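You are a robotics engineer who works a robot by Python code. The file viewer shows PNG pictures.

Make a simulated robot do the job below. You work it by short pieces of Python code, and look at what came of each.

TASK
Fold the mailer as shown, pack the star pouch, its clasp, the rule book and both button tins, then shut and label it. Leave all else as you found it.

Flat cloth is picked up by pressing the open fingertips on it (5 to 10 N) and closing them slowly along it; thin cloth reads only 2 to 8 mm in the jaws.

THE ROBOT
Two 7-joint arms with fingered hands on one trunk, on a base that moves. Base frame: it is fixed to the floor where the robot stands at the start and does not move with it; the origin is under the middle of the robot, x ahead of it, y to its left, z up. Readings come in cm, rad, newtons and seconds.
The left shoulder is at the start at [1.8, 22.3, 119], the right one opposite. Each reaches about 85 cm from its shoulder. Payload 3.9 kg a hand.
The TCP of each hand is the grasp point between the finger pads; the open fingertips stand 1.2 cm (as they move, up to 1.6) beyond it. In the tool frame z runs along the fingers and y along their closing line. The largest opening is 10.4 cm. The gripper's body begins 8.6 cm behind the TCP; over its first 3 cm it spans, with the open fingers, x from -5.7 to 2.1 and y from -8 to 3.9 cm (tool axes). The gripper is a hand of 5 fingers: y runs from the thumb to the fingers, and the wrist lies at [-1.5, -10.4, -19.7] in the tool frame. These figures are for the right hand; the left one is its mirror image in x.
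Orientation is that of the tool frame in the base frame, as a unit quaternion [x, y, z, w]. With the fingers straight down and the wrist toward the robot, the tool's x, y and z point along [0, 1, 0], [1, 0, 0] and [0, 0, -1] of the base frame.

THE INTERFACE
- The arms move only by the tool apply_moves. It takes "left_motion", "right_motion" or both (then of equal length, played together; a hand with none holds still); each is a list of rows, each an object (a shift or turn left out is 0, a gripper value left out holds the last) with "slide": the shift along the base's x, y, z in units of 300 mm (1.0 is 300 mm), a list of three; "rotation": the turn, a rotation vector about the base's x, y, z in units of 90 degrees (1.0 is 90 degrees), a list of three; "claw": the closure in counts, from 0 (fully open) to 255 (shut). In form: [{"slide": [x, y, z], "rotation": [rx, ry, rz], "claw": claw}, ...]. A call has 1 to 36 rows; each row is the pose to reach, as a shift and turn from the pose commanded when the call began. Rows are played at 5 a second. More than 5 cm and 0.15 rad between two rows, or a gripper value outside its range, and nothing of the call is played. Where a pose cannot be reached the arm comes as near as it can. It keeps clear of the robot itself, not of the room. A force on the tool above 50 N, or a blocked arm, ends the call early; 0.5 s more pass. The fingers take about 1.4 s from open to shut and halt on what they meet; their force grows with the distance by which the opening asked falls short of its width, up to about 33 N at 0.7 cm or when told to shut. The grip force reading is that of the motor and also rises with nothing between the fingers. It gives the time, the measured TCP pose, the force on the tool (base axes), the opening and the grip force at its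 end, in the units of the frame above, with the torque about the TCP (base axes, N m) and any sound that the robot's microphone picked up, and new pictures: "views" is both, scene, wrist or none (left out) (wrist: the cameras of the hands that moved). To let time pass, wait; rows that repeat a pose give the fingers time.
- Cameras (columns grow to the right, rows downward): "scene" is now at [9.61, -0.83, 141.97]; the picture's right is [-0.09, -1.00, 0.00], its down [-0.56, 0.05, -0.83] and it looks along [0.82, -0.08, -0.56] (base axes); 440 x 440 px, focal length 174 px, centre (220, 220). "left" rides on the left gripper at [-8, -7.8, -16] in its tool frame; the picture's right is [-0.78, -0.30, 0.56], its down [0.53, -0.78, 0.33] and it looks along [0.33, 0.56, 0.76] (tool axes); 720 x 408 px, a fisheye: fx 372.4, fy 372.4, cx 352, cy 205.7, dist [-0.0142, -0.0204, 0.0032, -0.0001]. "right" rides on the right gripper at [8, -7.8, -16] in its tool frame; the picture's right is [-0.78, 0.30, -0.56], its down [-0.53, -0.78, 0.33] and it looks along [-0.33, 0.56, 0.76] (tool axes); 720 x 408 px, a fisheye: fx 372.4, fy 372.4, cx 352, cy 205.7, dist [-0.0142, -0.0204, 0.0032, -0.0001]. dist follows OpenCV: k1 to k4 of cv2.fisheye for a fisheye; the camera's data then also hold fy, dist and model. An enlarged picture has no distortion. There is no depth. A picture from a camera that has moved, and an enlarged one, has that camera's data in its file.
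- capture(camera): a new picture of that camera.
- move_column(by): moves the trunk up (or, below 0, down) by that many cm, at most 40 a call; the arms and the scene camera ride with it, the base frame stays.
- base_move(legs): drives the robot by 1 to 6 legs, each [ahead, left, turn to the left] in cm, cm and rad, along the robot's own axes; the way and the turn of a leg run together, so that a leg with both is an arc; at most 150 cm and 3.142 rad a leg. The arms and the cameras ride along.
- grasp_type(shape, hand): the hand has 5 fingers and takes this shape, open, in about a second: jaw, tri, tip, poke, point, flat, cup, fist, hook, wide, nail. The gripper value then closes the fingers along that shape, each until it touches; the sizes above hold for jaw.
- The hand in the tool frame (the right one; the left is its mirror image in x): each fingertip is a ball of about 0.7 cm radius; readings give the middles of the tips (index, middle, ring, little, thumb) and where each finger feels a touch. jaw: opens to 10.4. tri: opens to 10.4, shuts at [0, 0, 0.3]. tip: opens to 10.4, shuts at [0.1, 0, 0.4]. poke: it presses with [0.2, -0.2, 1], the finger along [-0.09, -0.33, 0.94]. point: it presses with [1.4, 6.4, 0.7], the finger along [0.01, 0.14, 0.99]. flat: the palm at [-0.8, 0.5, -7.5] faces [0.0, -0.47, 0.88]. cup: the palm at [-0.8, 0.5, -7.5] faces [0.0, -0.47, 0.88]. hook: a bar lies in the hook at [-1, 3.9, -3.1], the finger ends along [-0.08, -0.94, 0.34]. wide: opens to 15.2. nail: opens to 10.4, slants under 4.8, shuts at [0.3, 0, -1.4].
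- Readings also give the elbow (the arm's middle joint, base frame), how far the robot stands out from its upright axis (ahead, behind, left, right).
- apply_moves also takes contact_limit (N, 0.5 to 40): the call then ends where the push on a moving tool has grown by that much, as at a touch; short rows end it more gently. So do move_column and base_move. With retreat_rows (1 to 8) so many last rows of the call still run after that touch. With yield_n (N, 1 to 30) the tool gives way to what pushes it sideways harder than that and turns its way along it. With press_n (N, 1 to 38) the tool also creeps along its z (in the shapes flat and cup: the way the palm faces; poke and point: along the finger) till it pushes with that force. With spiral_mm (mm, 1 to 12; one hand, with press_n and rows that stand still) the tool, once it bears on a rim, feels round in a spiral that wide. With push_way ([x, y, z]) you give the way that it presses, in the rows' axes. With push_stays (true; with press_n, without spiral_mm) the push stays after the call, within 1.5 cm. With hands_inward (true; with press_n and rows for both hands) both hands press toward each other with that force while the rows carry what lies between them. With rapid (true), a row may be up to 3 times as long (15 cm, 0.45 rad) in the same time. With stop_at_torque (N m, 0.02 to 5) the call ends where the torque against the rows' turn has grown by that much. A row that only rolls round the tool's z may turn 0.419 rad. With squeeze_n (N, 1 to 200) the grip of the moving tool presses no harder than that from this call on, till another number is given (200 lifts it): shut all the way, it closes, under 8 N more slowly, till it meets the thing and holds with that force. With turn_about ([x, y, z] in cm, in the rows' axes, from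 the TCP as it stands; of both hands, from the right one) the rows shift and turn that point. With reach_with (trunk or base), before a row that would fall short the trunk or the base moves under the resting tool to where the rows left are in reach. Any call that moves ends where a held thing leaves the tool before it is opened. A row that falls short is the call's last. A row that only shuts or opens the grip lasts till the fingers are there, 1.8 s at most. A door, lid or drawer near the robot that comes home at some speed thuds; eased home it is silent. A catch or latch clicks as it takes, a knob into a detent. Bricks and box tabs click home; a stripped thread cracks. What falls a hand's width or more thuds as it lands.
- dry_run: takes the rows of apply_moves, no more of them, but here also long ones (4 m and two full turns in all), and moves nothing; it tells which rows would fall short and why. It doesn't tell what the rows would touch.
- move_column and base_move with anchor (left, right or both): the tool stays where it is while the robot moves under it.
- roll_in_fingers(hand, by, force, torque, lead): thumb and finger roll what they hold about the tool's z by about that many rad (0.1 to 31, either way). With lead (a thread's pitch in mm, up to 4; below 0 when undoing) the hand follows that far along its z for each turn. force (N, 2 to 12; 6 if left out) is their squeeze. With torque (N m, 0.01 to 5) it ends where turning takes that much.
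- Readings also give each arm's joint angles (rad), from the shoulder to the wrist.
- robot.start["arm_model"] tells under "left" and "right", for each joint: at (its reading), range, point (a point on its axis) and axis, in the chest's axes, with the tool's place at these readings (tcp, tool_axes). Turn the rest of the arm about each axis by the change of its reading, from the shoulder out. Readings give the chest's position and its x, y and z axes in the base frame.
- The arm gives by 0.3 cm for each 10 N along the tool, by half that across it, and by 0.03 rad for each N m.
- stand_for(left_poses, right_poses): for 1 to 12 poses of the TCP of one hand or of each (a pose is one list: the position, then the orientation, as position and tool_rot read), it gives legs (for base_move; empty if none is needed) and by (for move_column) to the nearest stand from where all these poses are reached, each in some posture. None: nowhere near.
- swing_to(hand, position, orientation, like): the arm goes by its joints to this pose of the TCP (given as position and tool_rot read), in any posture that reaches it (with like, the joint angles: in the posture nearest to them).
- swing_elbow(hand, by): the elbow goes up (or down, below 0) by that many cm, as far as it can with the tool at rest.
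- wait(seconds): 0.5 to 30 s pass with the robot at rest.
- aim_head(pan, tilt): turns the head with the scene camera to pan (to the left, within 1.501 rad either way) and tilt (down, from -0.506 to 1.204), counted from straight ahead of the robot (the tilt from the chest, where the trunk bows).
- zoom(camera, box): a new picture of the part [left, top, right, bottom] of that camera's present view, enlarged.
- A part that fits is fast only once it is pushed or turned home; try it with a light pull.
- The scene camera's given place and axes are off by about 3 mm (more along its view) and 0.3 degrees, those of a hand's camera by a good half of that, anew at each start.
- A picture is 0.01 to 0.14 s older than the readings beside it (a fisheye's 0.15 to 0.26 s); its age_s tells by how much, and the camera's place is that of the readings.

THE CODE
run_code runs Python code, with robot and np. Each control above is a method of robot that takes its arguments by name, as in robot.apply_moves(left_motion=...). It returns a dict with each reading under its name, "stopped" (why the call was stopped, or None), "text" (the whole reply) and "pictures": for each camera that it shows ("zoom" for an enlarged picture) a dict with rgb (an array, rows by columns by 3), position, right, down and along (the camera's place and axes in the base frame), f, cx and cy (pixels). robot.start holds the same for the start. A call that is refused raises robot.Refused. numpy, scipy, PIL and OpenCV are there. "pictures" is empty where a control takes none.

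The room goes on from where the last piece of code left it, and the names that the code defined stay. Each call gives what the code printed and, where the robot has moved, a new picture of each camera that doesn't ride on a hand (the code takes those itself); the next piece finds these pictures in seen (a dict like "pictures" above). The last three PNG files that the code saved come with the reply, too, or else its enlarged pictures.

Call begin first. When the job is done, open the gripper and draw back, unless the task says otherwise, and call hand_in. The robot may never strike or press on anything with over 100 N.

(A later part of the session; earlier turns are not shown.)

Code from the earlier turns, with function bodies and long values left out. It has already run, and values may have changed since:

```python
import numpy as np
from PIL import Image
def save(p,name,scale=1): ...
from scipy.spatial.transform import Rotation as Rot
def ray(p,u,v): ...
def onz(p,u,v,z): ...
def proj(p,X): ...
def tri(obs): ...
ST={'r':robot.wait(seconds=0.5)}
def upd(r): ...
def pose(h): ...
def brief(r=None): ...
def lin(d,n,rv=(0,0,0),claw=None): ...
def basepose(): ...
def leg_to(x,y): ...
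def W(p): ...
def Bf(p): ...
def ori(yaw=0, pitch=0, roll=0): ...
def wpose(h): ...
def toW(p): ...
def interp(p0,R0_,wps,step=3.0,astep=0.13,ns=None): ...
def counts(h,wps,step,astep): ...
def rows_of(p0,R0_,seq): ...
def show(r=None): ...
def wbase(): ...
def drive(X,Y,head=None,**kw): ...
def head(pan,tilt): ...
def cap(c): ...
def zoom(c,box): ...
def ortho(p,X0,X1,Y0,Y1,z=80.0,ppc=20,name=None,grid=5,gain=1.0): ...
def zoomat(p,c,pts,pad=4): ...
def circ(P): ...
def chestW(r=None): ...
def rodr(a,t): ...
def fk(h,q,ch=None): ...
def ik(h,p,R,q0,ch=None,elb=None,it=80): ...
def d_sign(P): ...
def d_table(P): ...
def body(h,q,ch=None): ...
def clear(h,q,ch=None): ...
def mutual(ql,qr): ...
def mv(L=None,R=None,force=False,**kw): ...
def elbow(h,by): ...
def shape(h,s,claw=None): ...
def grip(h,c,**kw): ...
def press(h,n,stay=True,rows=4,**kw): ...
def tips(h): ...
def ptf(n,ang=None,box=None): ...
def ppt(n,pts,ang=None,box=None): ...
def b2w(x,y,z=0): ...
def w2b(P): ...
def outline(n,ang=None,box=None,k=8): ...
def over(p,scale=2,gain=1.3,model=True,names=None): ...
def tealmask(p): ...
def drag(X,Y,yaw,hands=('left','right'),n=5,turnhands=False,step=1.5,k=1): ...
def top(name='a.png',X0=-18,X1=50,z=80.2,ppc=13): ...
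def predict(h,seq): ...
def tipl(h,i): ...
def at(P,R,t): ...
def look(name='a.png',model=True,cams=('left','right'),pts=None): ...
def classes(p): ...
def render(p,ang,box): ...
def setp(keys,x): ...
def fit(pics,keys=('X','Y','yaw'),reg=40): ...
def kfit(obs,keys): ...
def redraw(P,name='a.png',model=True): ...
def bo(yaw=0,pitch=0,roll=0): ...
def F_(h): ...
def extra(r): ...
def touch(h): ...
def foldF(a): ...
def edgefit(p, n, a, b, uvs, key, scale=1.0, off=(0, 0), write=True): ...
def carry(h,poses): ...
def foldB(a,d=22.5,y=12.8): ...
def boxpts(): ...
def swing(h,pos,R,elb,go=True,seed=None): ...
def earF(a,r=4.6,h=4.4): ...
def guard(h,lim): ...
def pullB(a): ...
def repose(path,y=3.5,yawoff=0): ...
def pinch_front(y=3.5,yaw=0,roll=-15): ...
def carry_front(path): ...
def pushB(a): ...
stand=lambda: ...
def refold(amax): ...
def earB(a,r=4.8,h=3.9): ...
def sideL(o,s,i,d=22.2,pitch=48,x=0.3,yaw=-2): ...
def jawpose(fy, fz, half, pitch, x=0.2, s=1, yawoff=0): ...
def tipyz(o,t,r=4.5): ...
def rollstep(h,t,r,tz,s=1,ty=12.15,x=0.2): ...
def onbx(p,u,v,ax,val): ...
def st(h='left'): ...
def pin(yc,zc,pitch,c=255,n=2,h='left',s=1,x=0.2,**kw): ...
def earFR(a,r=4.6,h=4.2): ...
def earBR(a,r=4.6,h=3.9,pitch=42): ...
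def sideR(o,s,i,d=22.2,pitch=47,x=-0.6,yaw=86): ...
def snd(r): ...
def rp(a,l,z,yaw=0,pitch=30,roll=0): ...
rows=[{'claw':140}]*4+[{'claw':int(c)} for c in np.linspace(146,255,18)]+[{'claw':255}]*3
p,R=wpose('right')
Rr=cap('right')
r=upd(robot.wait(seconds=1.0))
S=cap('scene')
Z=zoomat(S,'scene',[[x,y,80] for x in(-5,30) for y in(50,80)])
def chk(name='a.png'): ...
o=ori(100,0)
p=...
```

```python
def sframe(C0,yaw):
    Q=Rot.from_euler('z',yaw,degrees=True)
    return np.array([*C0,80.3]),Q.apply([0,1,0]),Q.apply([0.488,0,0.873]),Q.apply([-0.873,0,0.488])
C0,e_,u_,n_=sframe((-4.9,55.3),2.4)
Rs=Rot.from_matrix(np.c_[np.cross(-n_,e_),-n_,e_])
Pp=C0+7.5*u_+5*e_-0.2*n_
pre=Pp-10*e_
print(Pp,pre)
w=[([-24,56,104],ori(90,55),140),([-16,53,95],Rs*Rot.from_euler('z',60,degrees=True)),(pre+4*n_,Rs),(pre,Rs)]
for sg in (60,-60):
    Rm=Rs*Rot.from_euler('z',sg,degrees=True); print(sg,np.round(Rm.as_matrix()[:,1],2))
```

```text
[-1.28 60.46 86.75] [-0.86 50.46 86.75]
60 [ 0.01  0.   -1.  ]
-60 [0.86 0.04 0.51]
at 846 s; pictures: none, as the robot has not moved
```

```python
Rm=Rs*Rot.from_euler('z',-70,degrees=True)
w=[([-24,56,104],ori(90,60),140),([-15,52,95],Rm),(pre+3*n_,Rs),(pre,Rs)]
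mv(L=w,dry=True)
mv(L=w+[(Pp,Rs)],dry=True)
```

```text
pred left (0.6, 'cam-table') err 0.0 elb [-36.  18.  98.] [ 0.38  0.25 -1.26  1.59 -0.76 -0.66 -0.66]
mutual (9.0, 'Lhand-Rcam')
every row is in reach
left fingertips at the last pose, as now bent (base frame): [[49.2, 14.0, 83.7], [49.6, 12.9, 84.8], [49.7, 12.0, 86.3], [48.1, 10.6, 87.8], [45.3, 22.9, 89.7]]
pred left (0.6, 'cam-table') err 0.0 elb [-33.  24. 100.] [ 0.56  0.16 -1.21  1.29 -0.67 -0.47 -0.62]
mutual (5.7, 'Lhand-Rcam')
every row is in reach
left fingertips at the last pose, as now bent (base frame): [[58.4, 17.8, 83.7], [58.9, 16.7, 84.8], [58.9, 15.8, 86.3], [57.3, 14.4, 87.8], [54.6, 26.7, 89.7]]
at 846 s; pictures: scene
```

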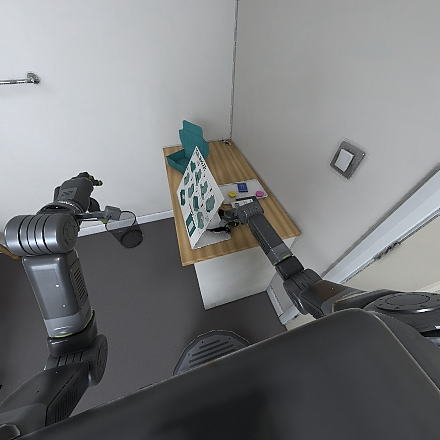

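```python
def d_table(P):
    return np.sqrt(np.maximum(0,-10.9-P[:,0])**2+np.maximum(0,P[:,2]-80)**2+np.maximum(0,48.4-P[:,1])**2)
mv(L=w)
print(np.round(tips('left'),1))
_=chk()
```

```text
L [-0.65 50.4  86.76] ypr [  2. -29.  90.] F [-0.3 -0.6  0.3] gap 4.68 g 0.1 elb [-34.  16.  96.]
R [14.76 60.94 82.32] ypr [100.   0.  -0.] F [-0.4  0.  -0.1] gap 0.11 g 25.0 elb [23. 21. 99.]
[[ 1.7 50.9 84.8]
 [ 2.6 50.9 86.2]
 [ 3.4 50.6 87.7]
 [ 4.3 49.4 88.9]
 [-3.4 50.6 88.3]]
at 851 s; pictures: scene, a.png
```

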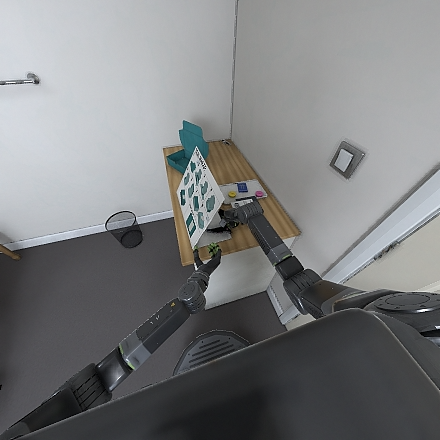

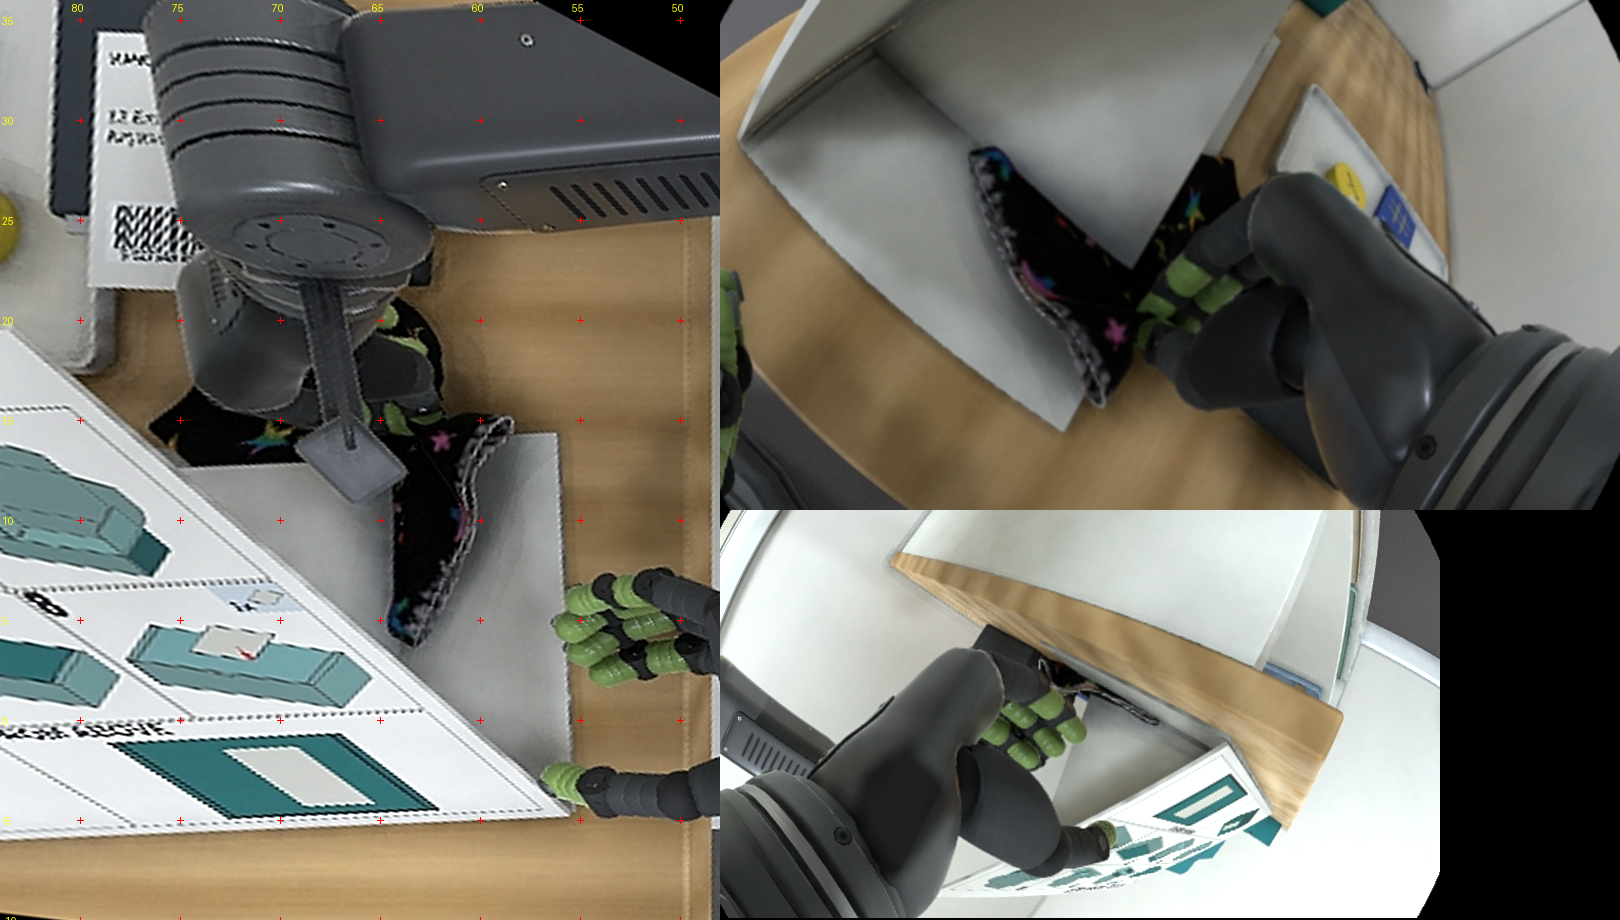

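```python
Zl=zoom('left',[290,120,470,260]); im=over(Zl,1.5,2.0,False).rotate(205); im.save('a.png')
Zr=zoom('right',[170,90,410,330]); over(Zr,1.5,2.2,False).save('b.png')
```

```text
at 851 s; pictures: a.png, b.png
```

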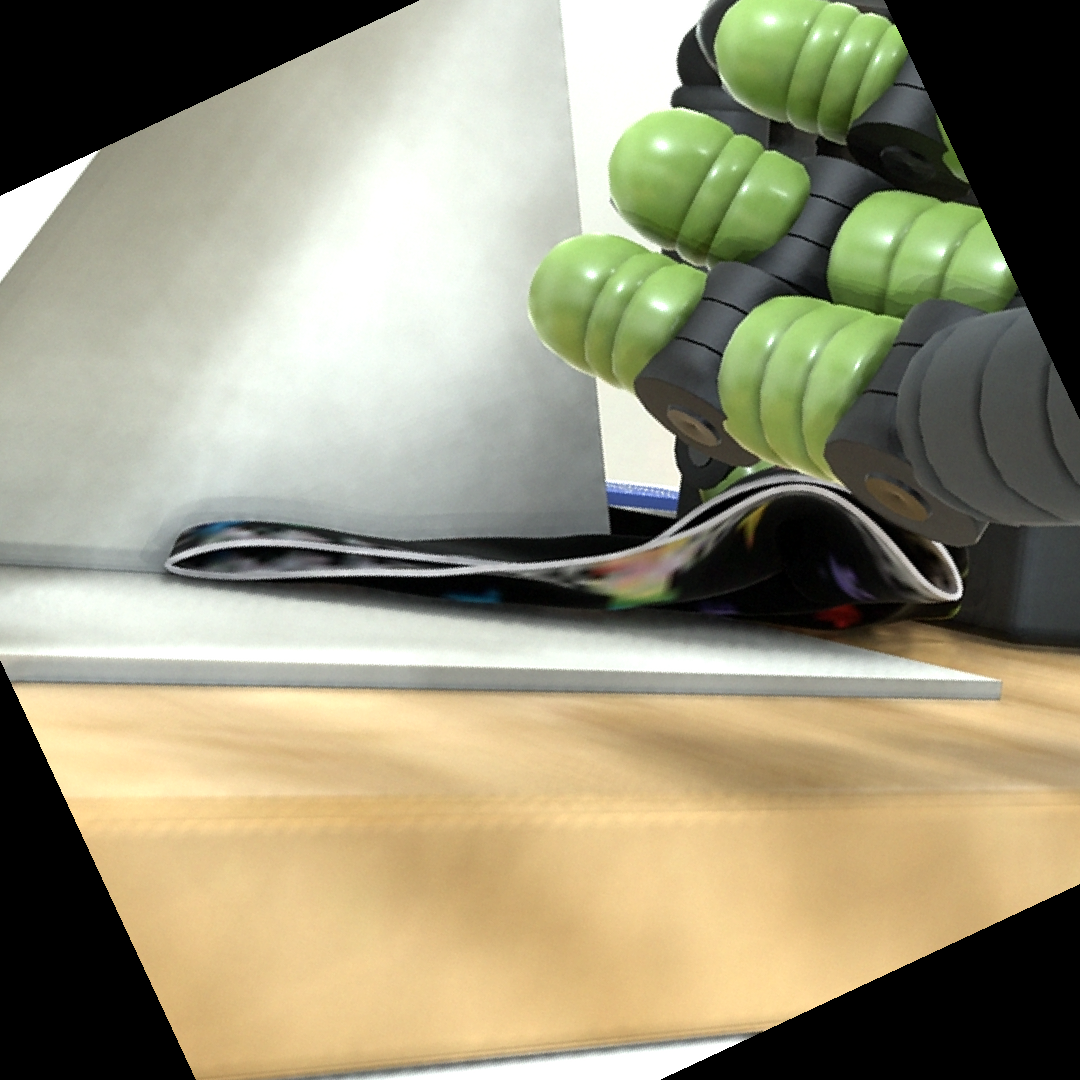

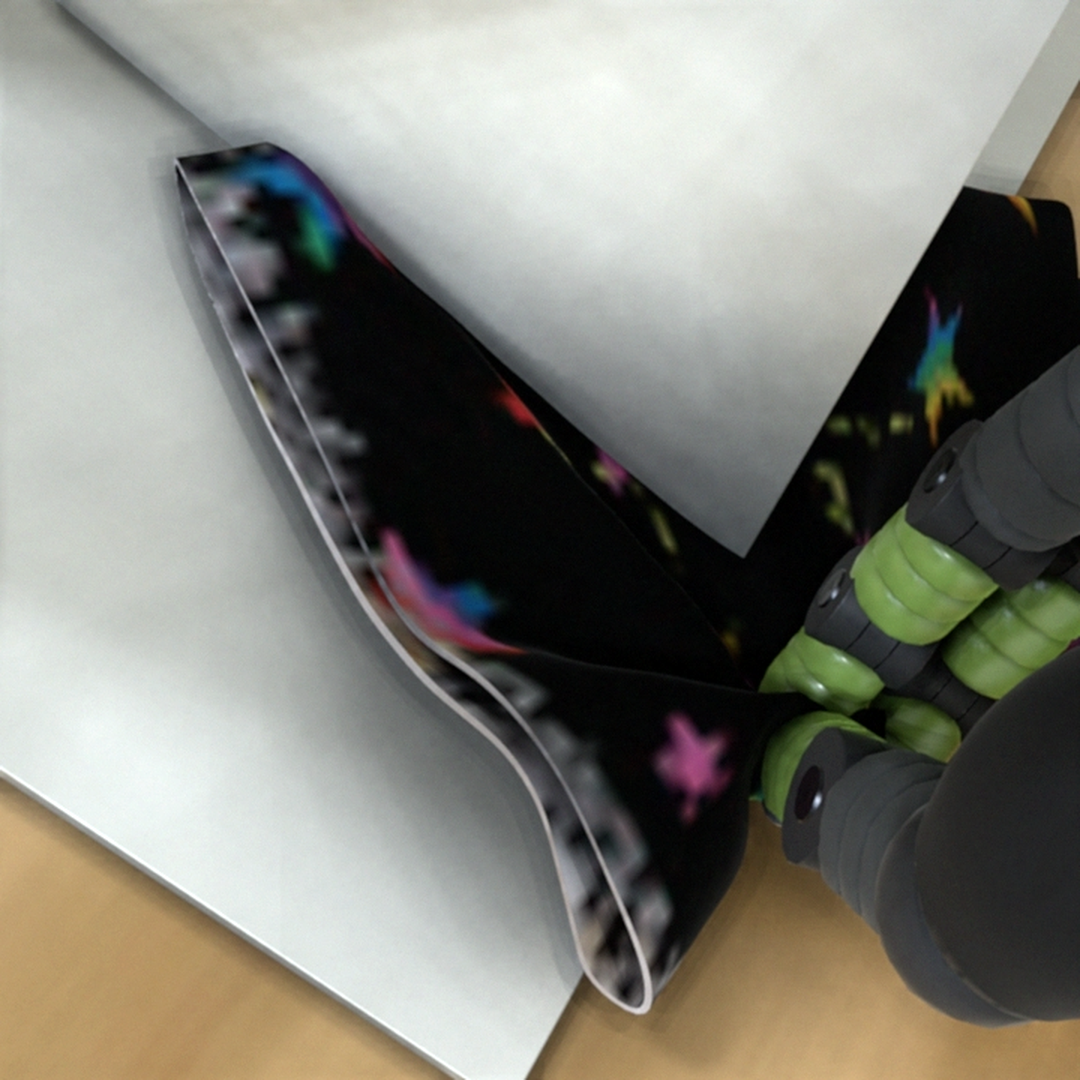

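```python
C0,e_,u_,n_=sframe((-4.8,55.5),2.6)
Rs=Rot.from_matrix(np.c_[np.cross(-n_,e_),-n_,e_])
Pp=C0+7.5*u_+4.5*e_-0.25*n_
mv(L=[(Pp,Rs)],step=1.2,contact_limit=3,force=True); print(touch('left'))
r=upd(robot.apply_moves(left_motion=[{'claw':int(c)} for c in np.linspace(150,255,8)]+[{'claw':255}]*3,squeeze_n=30)); show(r); print(touch('left'))
_=chk()
```

```text
pred left (1.3, 'hand-sign') err 0.0 elb [-32.  22.  99.] [ 0.48  0.13 -1.08  1.3  -0.64 -0.43 -0.78]
L [-1.29 60.34 86.63] ypr [  2. -29.  90.] F [-0.2  0.3 -0.1] gap 4.68 g 0.1 elb [-32.  21.  99.]
R [14.78 60.97 82.29] ypr [100.   0.  -0.] F [-0.  -0.9 -0.1] gap 0.11 g 25.2 elb [23. 21. 99.]
  near: left (1.2, 'hand-sign')
[]
L [-1.27 60.17 86.49] ypr [  3. -29.  90.] F [-0.8 -1.2  0.3] gap 0.67 g 29.4 elb [-32.  21.  99.]
R [14.78 60.97 82.31] ypr [100.   0.  -0.] F [-0.5  0.2  0. ] gap 0.11 g 25.2 elb [23. 21. 98.]
['left_touch: [[-0.18, 0.45, 0.29], [0.8, 0.4, 0.21], [2.73, 0.47, 0.04], [4.33, 0.36, -1.26], [0.0, 0.15, -0.07]]']
at 860 s; pictures: scene, a.png
```

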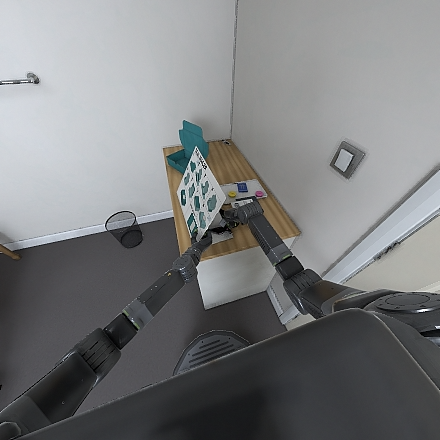

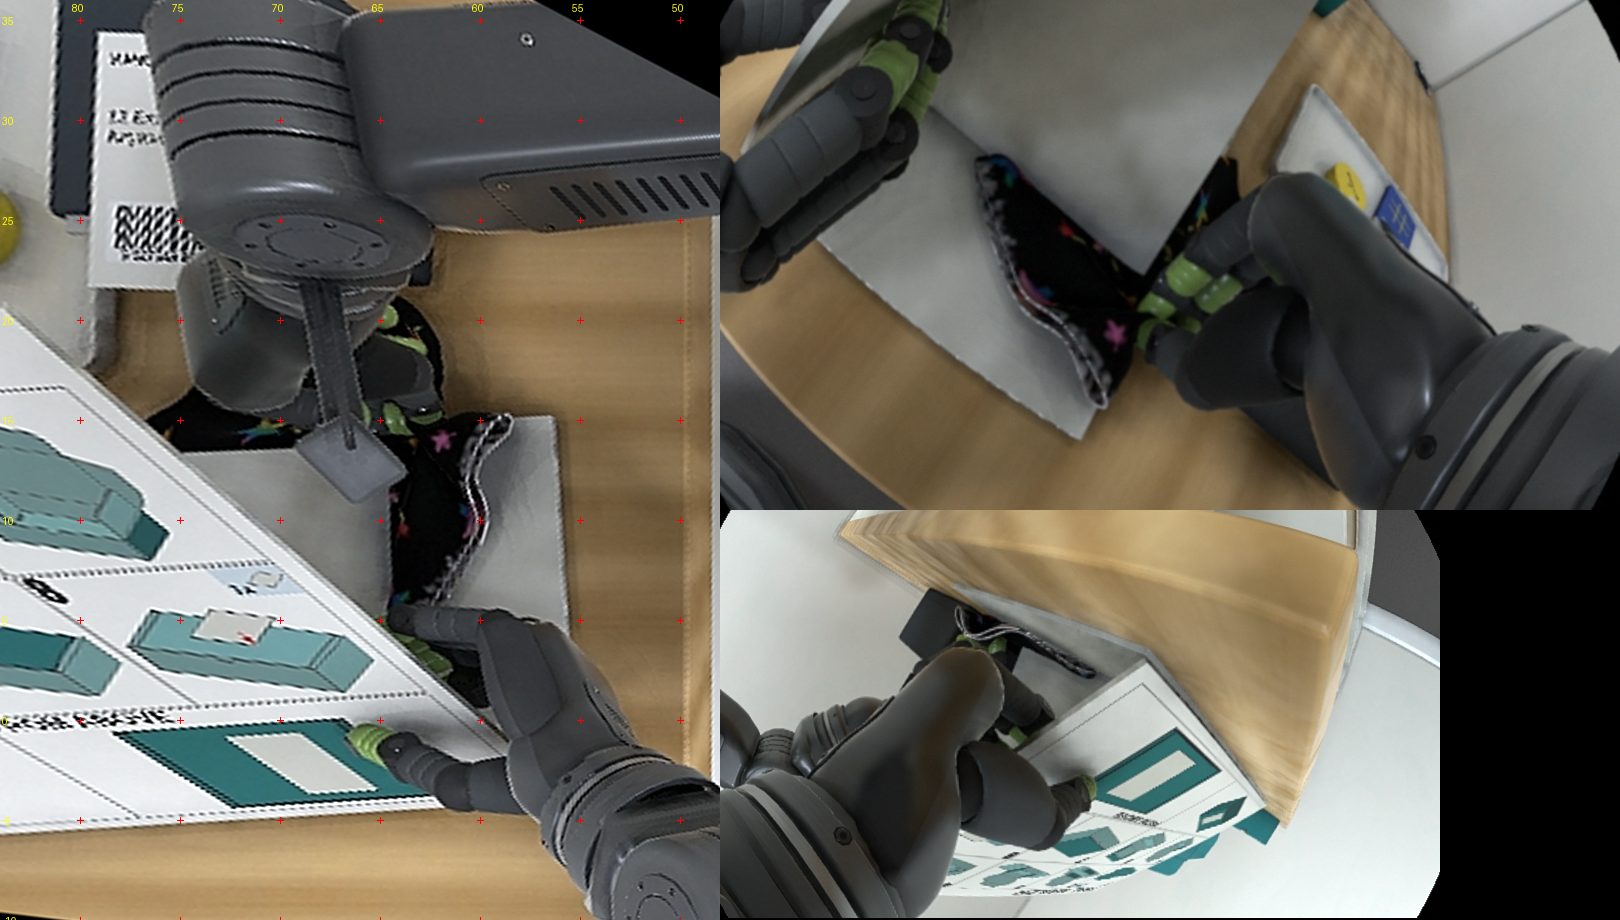

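```python
grip('right',255,squeeze_n=200)
pL0,RL0=wpose('left')
def signmove(dx,dy,dyaw):
    Q=Rot.from_euler('z',dyaw,degrees=True); c=np.array([-4.0,55.4,0])
    return (c+[dx,dy,0]+Q.apply(pL0-c),Q*RL0)
for t in (0.25,0.5,0.75,1.0):
    r=mv(L=[signmove(-2.9*t,1.2*t,-3.5*t)]*2,step=0.4,quiet=True,force=True); print(t,F_('left'),F_('right'),r['right_finger_gap'],r['left_wrist_torque']); guard('right',14)
_=chk()
```

```text
right gap 0.0 g 32.7
pred left (0.8, 'hand-sign') err 0.0 elb [-33.  22.  99.] [ 0.48  0.15 -1.08  1.3  -0.63 -0.4  -0.79]
  near: left (0.7, 'hand-sign')
0.25 [ 0.2  0.  -0.6] [-0.9  0.7  0. ] 0.01 [0.13, 0.12, -0.01]
pred left (0.4, 'hand-sign') err 0.0 elb [-34.  22.  99.] [ 0.5   0.18 -1.09  1.3  -0.61 -0.38 -0.79]
  near: left (0.5, 'hand-sign')
0.5 [ 1.9 -1.2  0.3] [-2.6  0.1  0.5] 0.01 [0.14, 0.07, -0.04]
pred left (0.1, 'hand-sign') err 0.0 elb [-34.  22.  99.] [ 0.51  0.2  -1.1   1.31 -0.59 -0.35 -0.79]
  near: left (0.4, 'hand-sign')
0.75 [ 5.  -3.1  1.1] [-3.5  1.3  0. ] 0.0 [0.04, 0.0, -0.02]
pred left (-0.2, 'hand-sign') err 0.0 elb [-35.  23. 100.] [ 0.52  0.23 -1.1   1.31 -0.57 -0.33 -0.79]
  near: left (0.1, 'hand-sign')
1.0 [ 6.2 -3.4  3.8] [-7.1  2.4  1.4] 0.01 [0.12, 0.15, -0.02]
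at 865 s; pictures: scene, a.png
```

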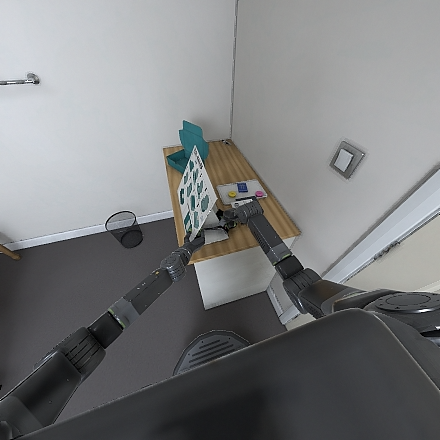

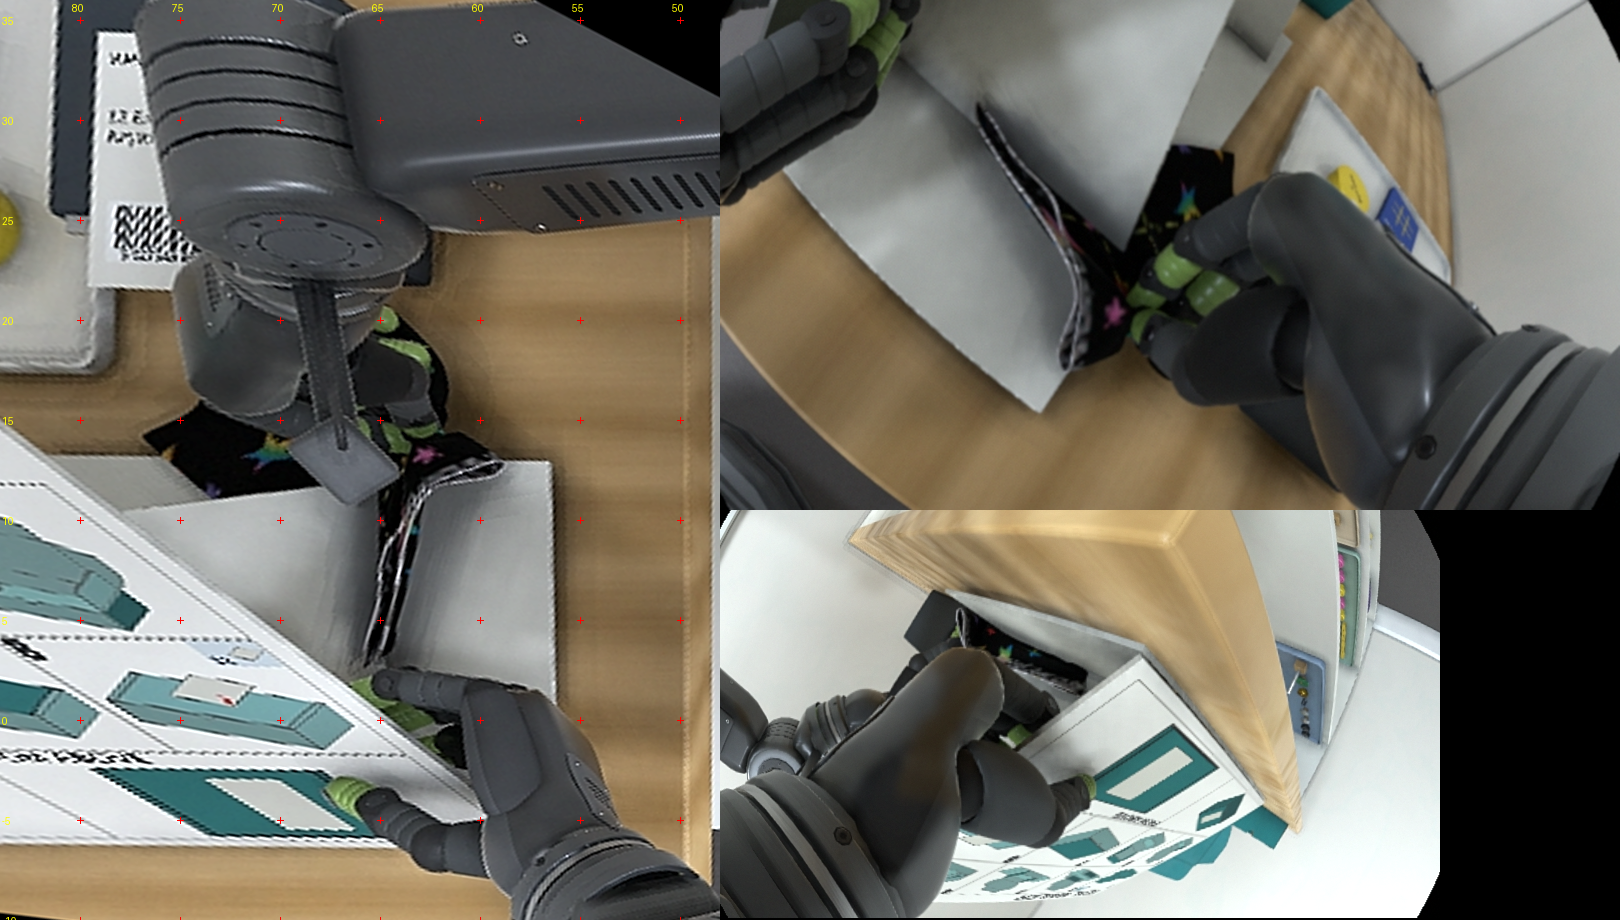

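```python
for i in range(4):
    r=upd(robot.wait(seconds=1.5)); print(F_('left'),F_('right'),r['right_finger_gap'])
Zl=zoom('left',[180,40,560,260]); im=over(Zl,1.4,1.6,False).rotate(205); im.save('b.png')
_=chk()
```

```text
[ 6.4 -3.9  3.9] [-5.7  1.9  1.3] 0.01
[ 5.6 -4.2  3.8] [-5.3  1.4  1.2] 0.01
[ 6.9 -4.8  2.8] [-4.7  1.3  0.8] 0.01
[ 5.7 -3.3  3.2] [-3.9  1.3  0.8] 0.01
at 872 s; pictures: scene, b.png, a.png
```

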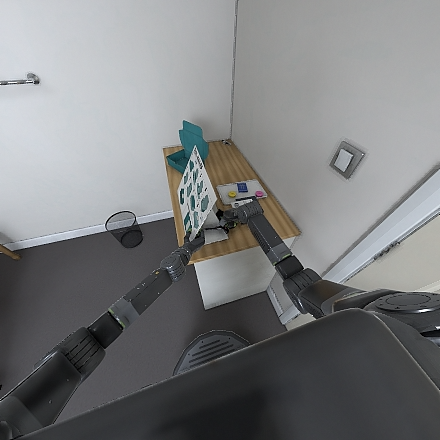

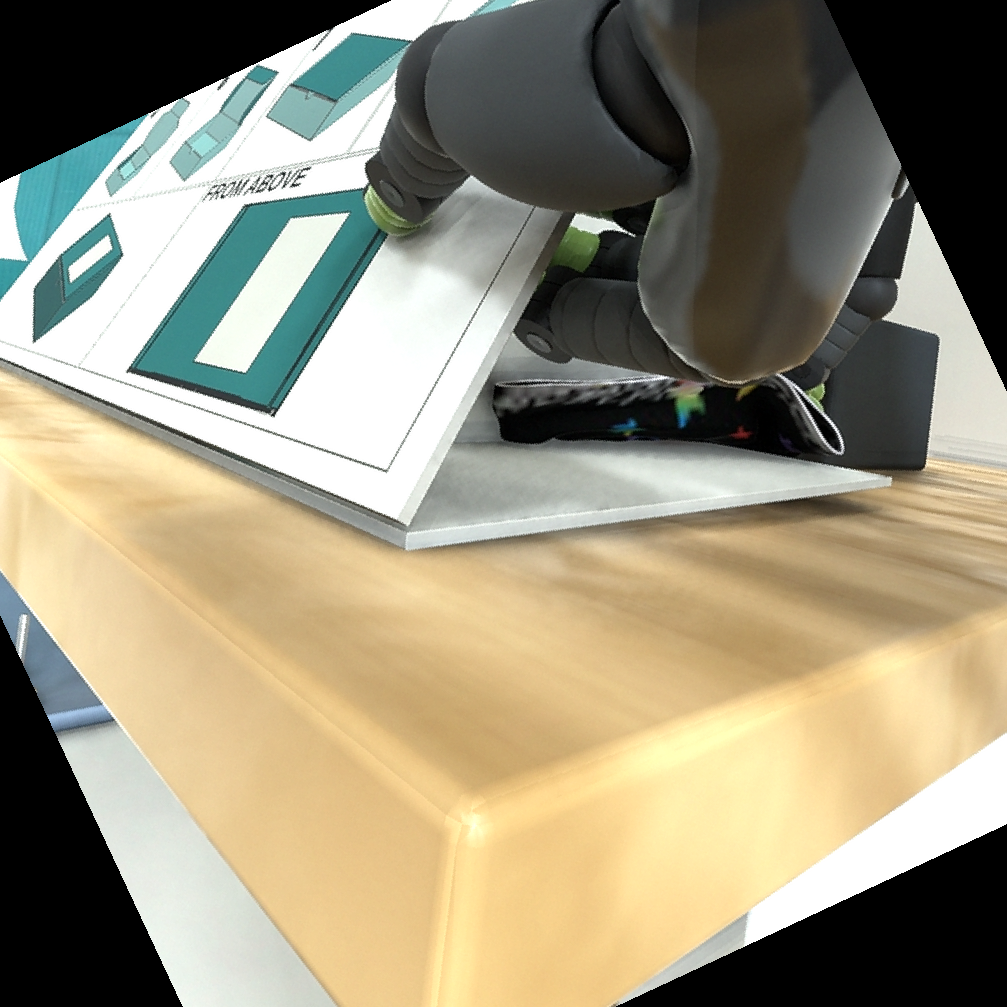

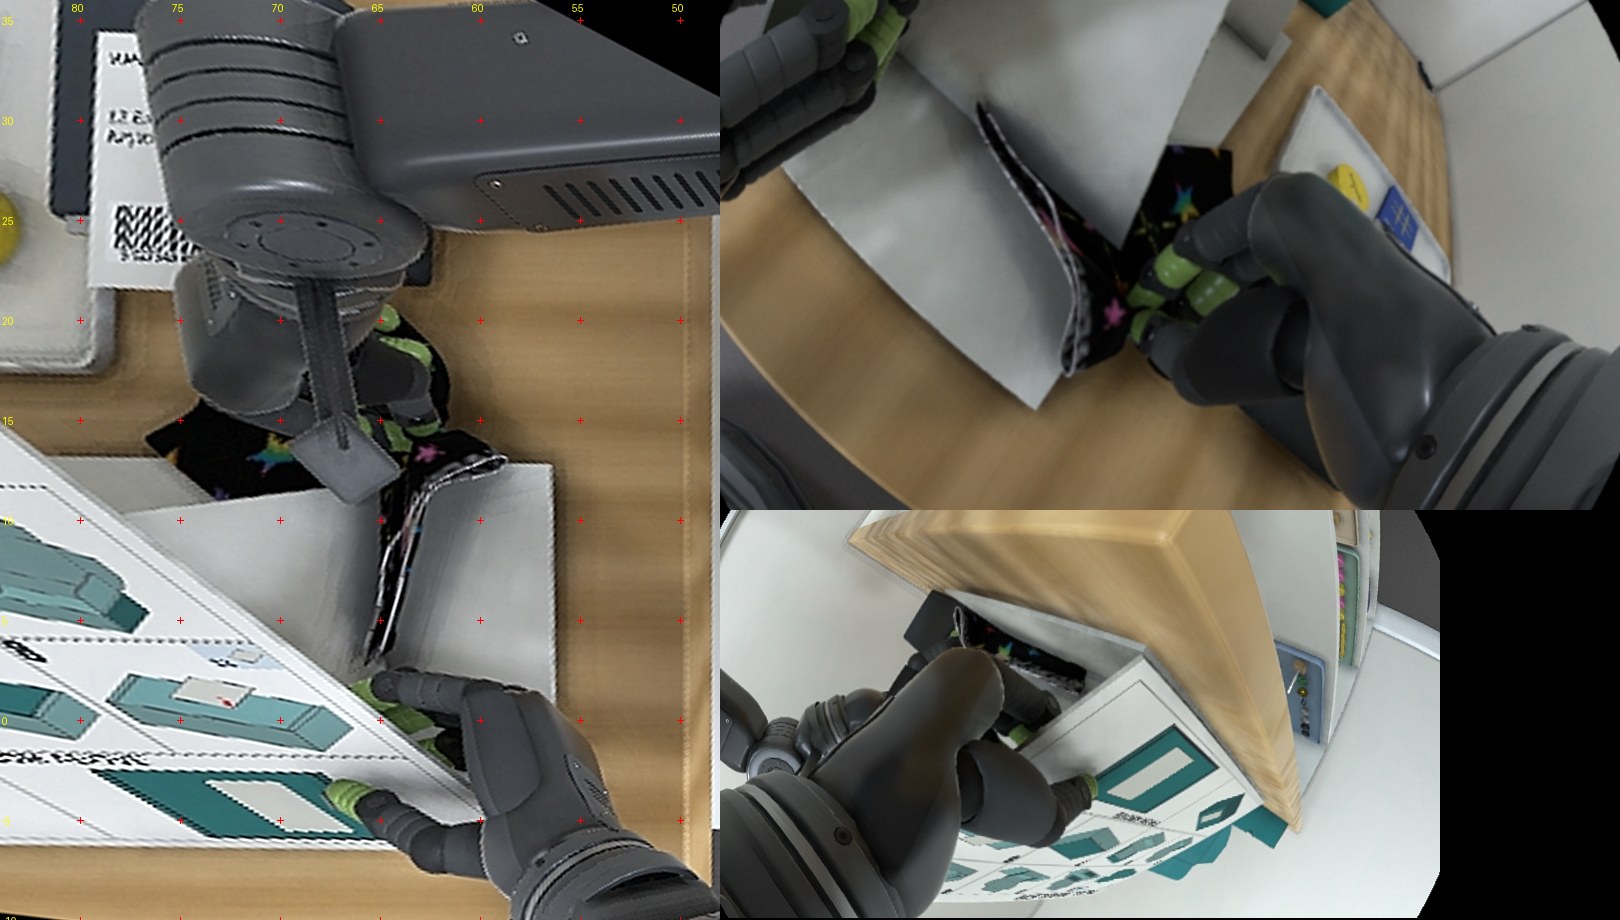

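```python
oR0=ori(100,0)
mv(R=[([14.8,61.2,81.6],oR0)]*2,step=0.4,quiet=True,force=True)
dx=-2.9; dz=-0.4
def lpose(dx,dz):
    p,R=signmove(dx,1.2,-3.5); return (p+[0,0,dz],R)
import io,contextlib
def q(f,*a,**k):
    s=io.StringIO()
    with contextlib.redirect_stdout(s): r=f(*a,**k)
    for l in s.getvalue().split('\n'):
        if l.strip().startswith('>'): print(l)
    return r
for i in range(10):
    f=np.linalg.norm(F_('right'))
    if f<12: dx-=min(0.4,(13-f)/15)
    r=q(mv,L=[lpose(dx,dz)]*4,step=0.4,quiet=True,force=True); print(round(dx,2),F_('left'),F_('right'),r['right_finger_gap'],r['left_wrist_torque']); guard('right',18); guard('left',30)
_=chk()
```

```text
near: left (0.2, 'hand-sign')
-3.27 [ 8.3 -2.6  8.4] [-6.3 -1.4  2. ] 0.01 [0.13, 0.11, -0.07]
-3.67 [12.1 -3.8 11.7] [-6.9 -1.4  1. ] 0.01 [0.1, 0.05, -0.06]
-4.06 [14.8 -4.5 16.6] [-9.1  1.8  2.2] 0.01 [0.07, 0.01, -0.14]
-4.29 [16.4 -3.6 18.3] [-8.9  2.   1.4] 0.01 [0.03, 0.02, -0.11]
-4.55 [16.9 -5.8 19.7] [-9.6  1.7  1.3] 0.01 [-0.03, -0.03, -0.14]
-4.76 [16.8 -6.  16.3] [-10.2   0.6   1.4] 0.01 [-0.02, -0.03, -0.11]
-4.94 [17.  -2.8 18. ] [-10.2   0.1   2.3] 0.03 [0.0, -0.04, -0.14]
-5.11 [16.2 -0.4 18. ] [-10.3   0.4   1.9] 0.03 [-0.04, 0.0, -0.12]
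-5.27 [15.9 -0.6 19.8] [-9.4 -0.2  1.7] 0.03 [0.0, -0.01, -0.1]
-5.5 [16.  -2.8 16.4] [-9.9  1.1  1.9] 0.03 [0.06, 0.0, -0.12]
at 883 s; pictures: scene, a.png
```

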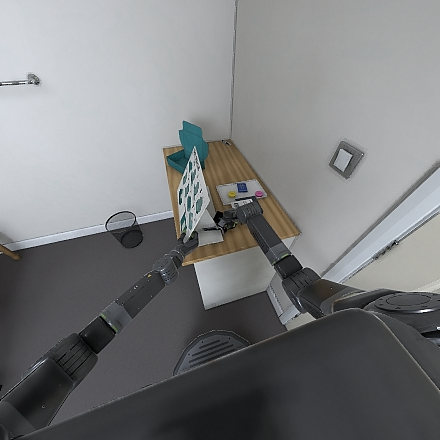

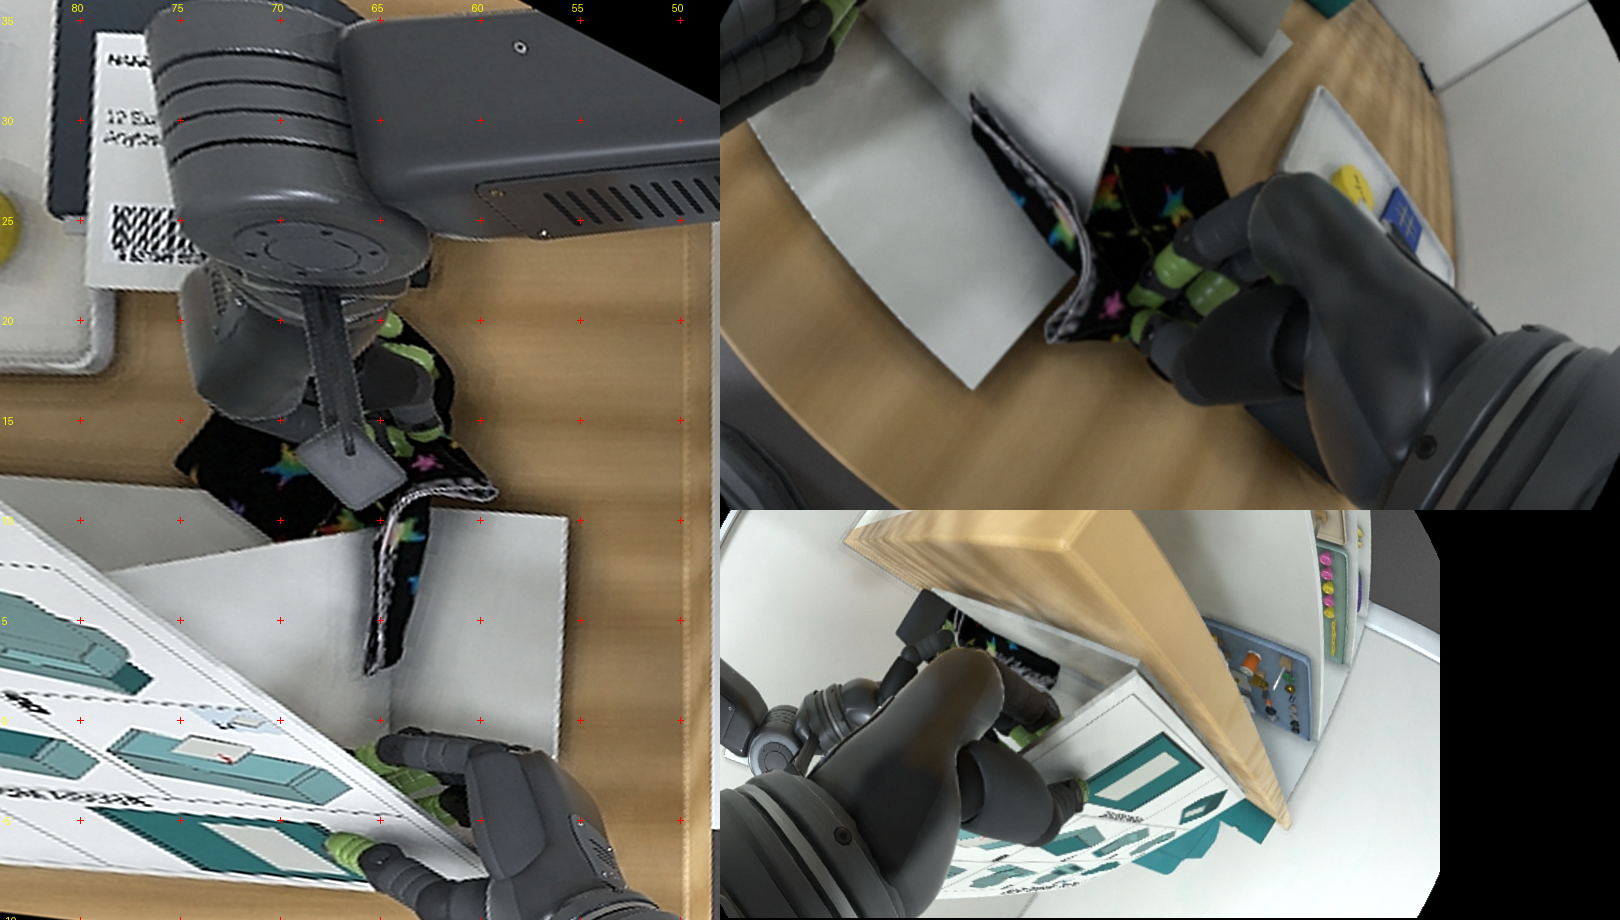

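```python
pr=np.array([14.8,61.2,81.6])
def pull(n,dirf,ft=12,mx=0.45):
    global pr
    for i in range(n):
        f=np.linalg.norm(F_('right'))
        if f<ft: pr=pr+dirf(pr)*min(mx,(ft+1-f)/12)
        r=q(mv,R=[(pr,oR0)]*4,step=0.5,quiet=True,force=True); print(np.round(pr,1),F_('left'),F_('right'),r['right_finger_gap']); guard('right',19); guard('left',34)
        if r['stopped']: break
pull(12,lambda p: np.array([0.55,-0.83,0]) if p[1]>58.2 else np.array([1,-0.1,0]))
_=chk()
```

```text
[14.9 61.  81.6] [17.2 -0.6 17.8] [-12.5   3.3   1.3] 0.03
[14.9 61.  81.6] [17.2 -1.8 17.8] [-12.    2.6   0.8] 0.0
[14.9 61.  81.6] [14.8 -0.9 16.8] [-10.5  -0.7   0.9] 0.0
[15.  60.8 81.6] [15.4 -0.9 17.3] [-10.6   1.2   1.3] 0.0
[15.1 60.7 81.6] [14.6 -2.6 17.5] [-7.1  2.2  0.4] 0.0
[15.4 60.3 81.6] [14.7 -2.  18.1] [-7.2  4.4  0.9] 0.0
[15.6 60.  81.6] [15.2 -3.3 18.2] [-7.   5.3  1. ] 0.0
[15.8 59.7 81.6] [15.1 -3.7 18.9] [-6.5  5.6  0.1] 0.0
[16.  59.4 81.6] [14.5 -3.1 17.6] [-6.6  8.4  1.5] 0.0
[16.1 59.2 81.6] [14.8 -3.2 17.8] [-7.5  7.   1.4] 0.0
[16.2 59.1 81.6] [15.  -3.3 17.7] [-10.1  12.3   0.7] 0.0
[16.2 59.1 81.6] [14.4 -2.3 18.3] [-6.5  6.3  1.6] 0.0
at 896 s; pictures: scene, a.png
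```

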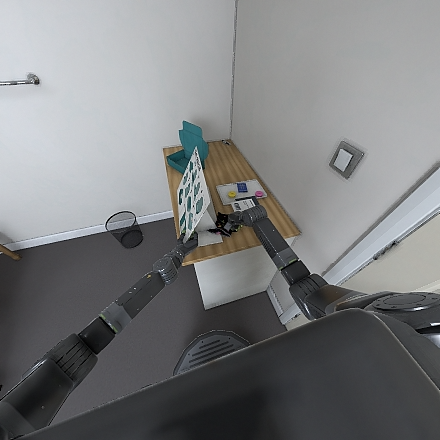

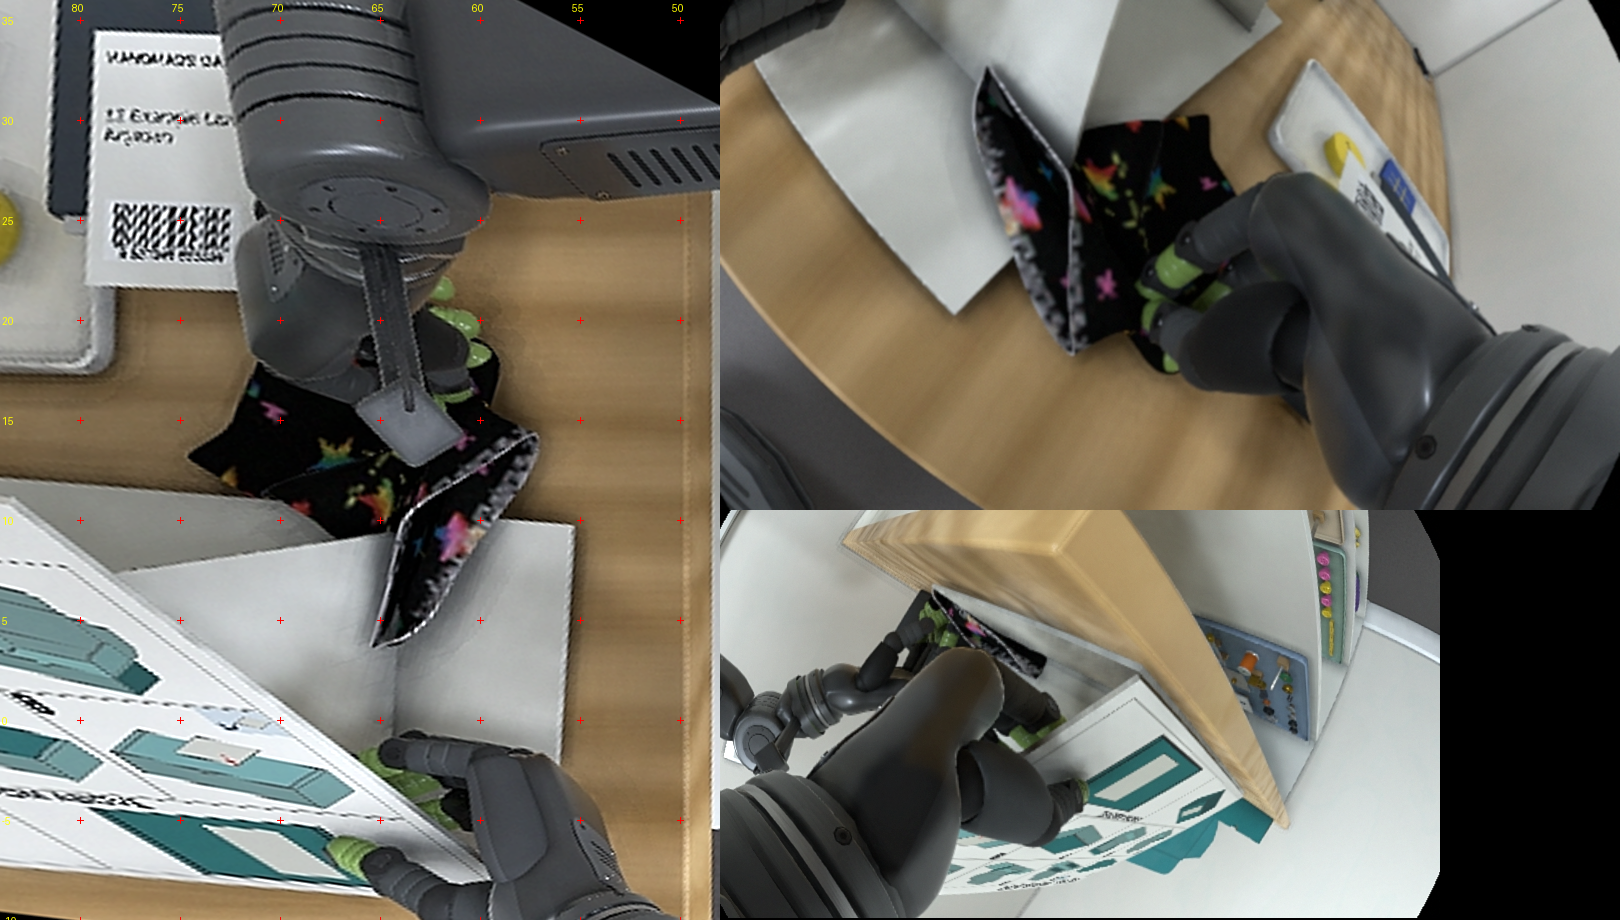

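```python
pull(12,lambda p: np.array([0.8,-0.6,0]) if p[1]>58.0 else np.array([1,-0.1,0]))
_=chk()
```

```text
[16.5 58.9 81.6] [13.1 -4.6 16.8] [-4.9  7.1  0.8] 0.0
[16.8 58.7 81.6] [12.3 -4.4 17.2] [-5.5  8.3  1.2] 0.0
[17.  58.5 81.6] [13.2 -3.7 16.9] [-7.6  8.6  0.6] 0.0
[17.1 58.4 81.6] [13.1 -4.8 17.2] [-8.5  9.8  0.7] 0.0
[17.1 58.4 81.6] [12.4 -3.6 16.4] [-7.6 10.1  1. ] 0.0
[17.1 58.4 81.6] [13.  -3.1 16.7] [-5.5  7.2  0.1] 0.0
[17.3 58.2 81.6] [13.2 -3.4 17.2] [-7.1  9.1  0.5] 0.0
[17.4 58.2 81.6] [13.3 -3.3 17. ] [-7.7  9.   0.2] 0.0
[17.5 58.1 81.6] [12.6 -3.9 16.7] [-8.5  9.7  1.2] 0.0
[17.5 58.1 81.6] [12.6 -4.  16.6] [-6.5  9.1  0.3] 0.0
[17.6 58.  81.6] [12.5 -3.6 16.4] [-6.   8.3 -0.8] 0.0
[17.8 57.9 81.6] [12.5 -3.6 16.7] [-5.8  8.7 -0.2] 0.0
at 911 s; pictures: scene, a.png
```

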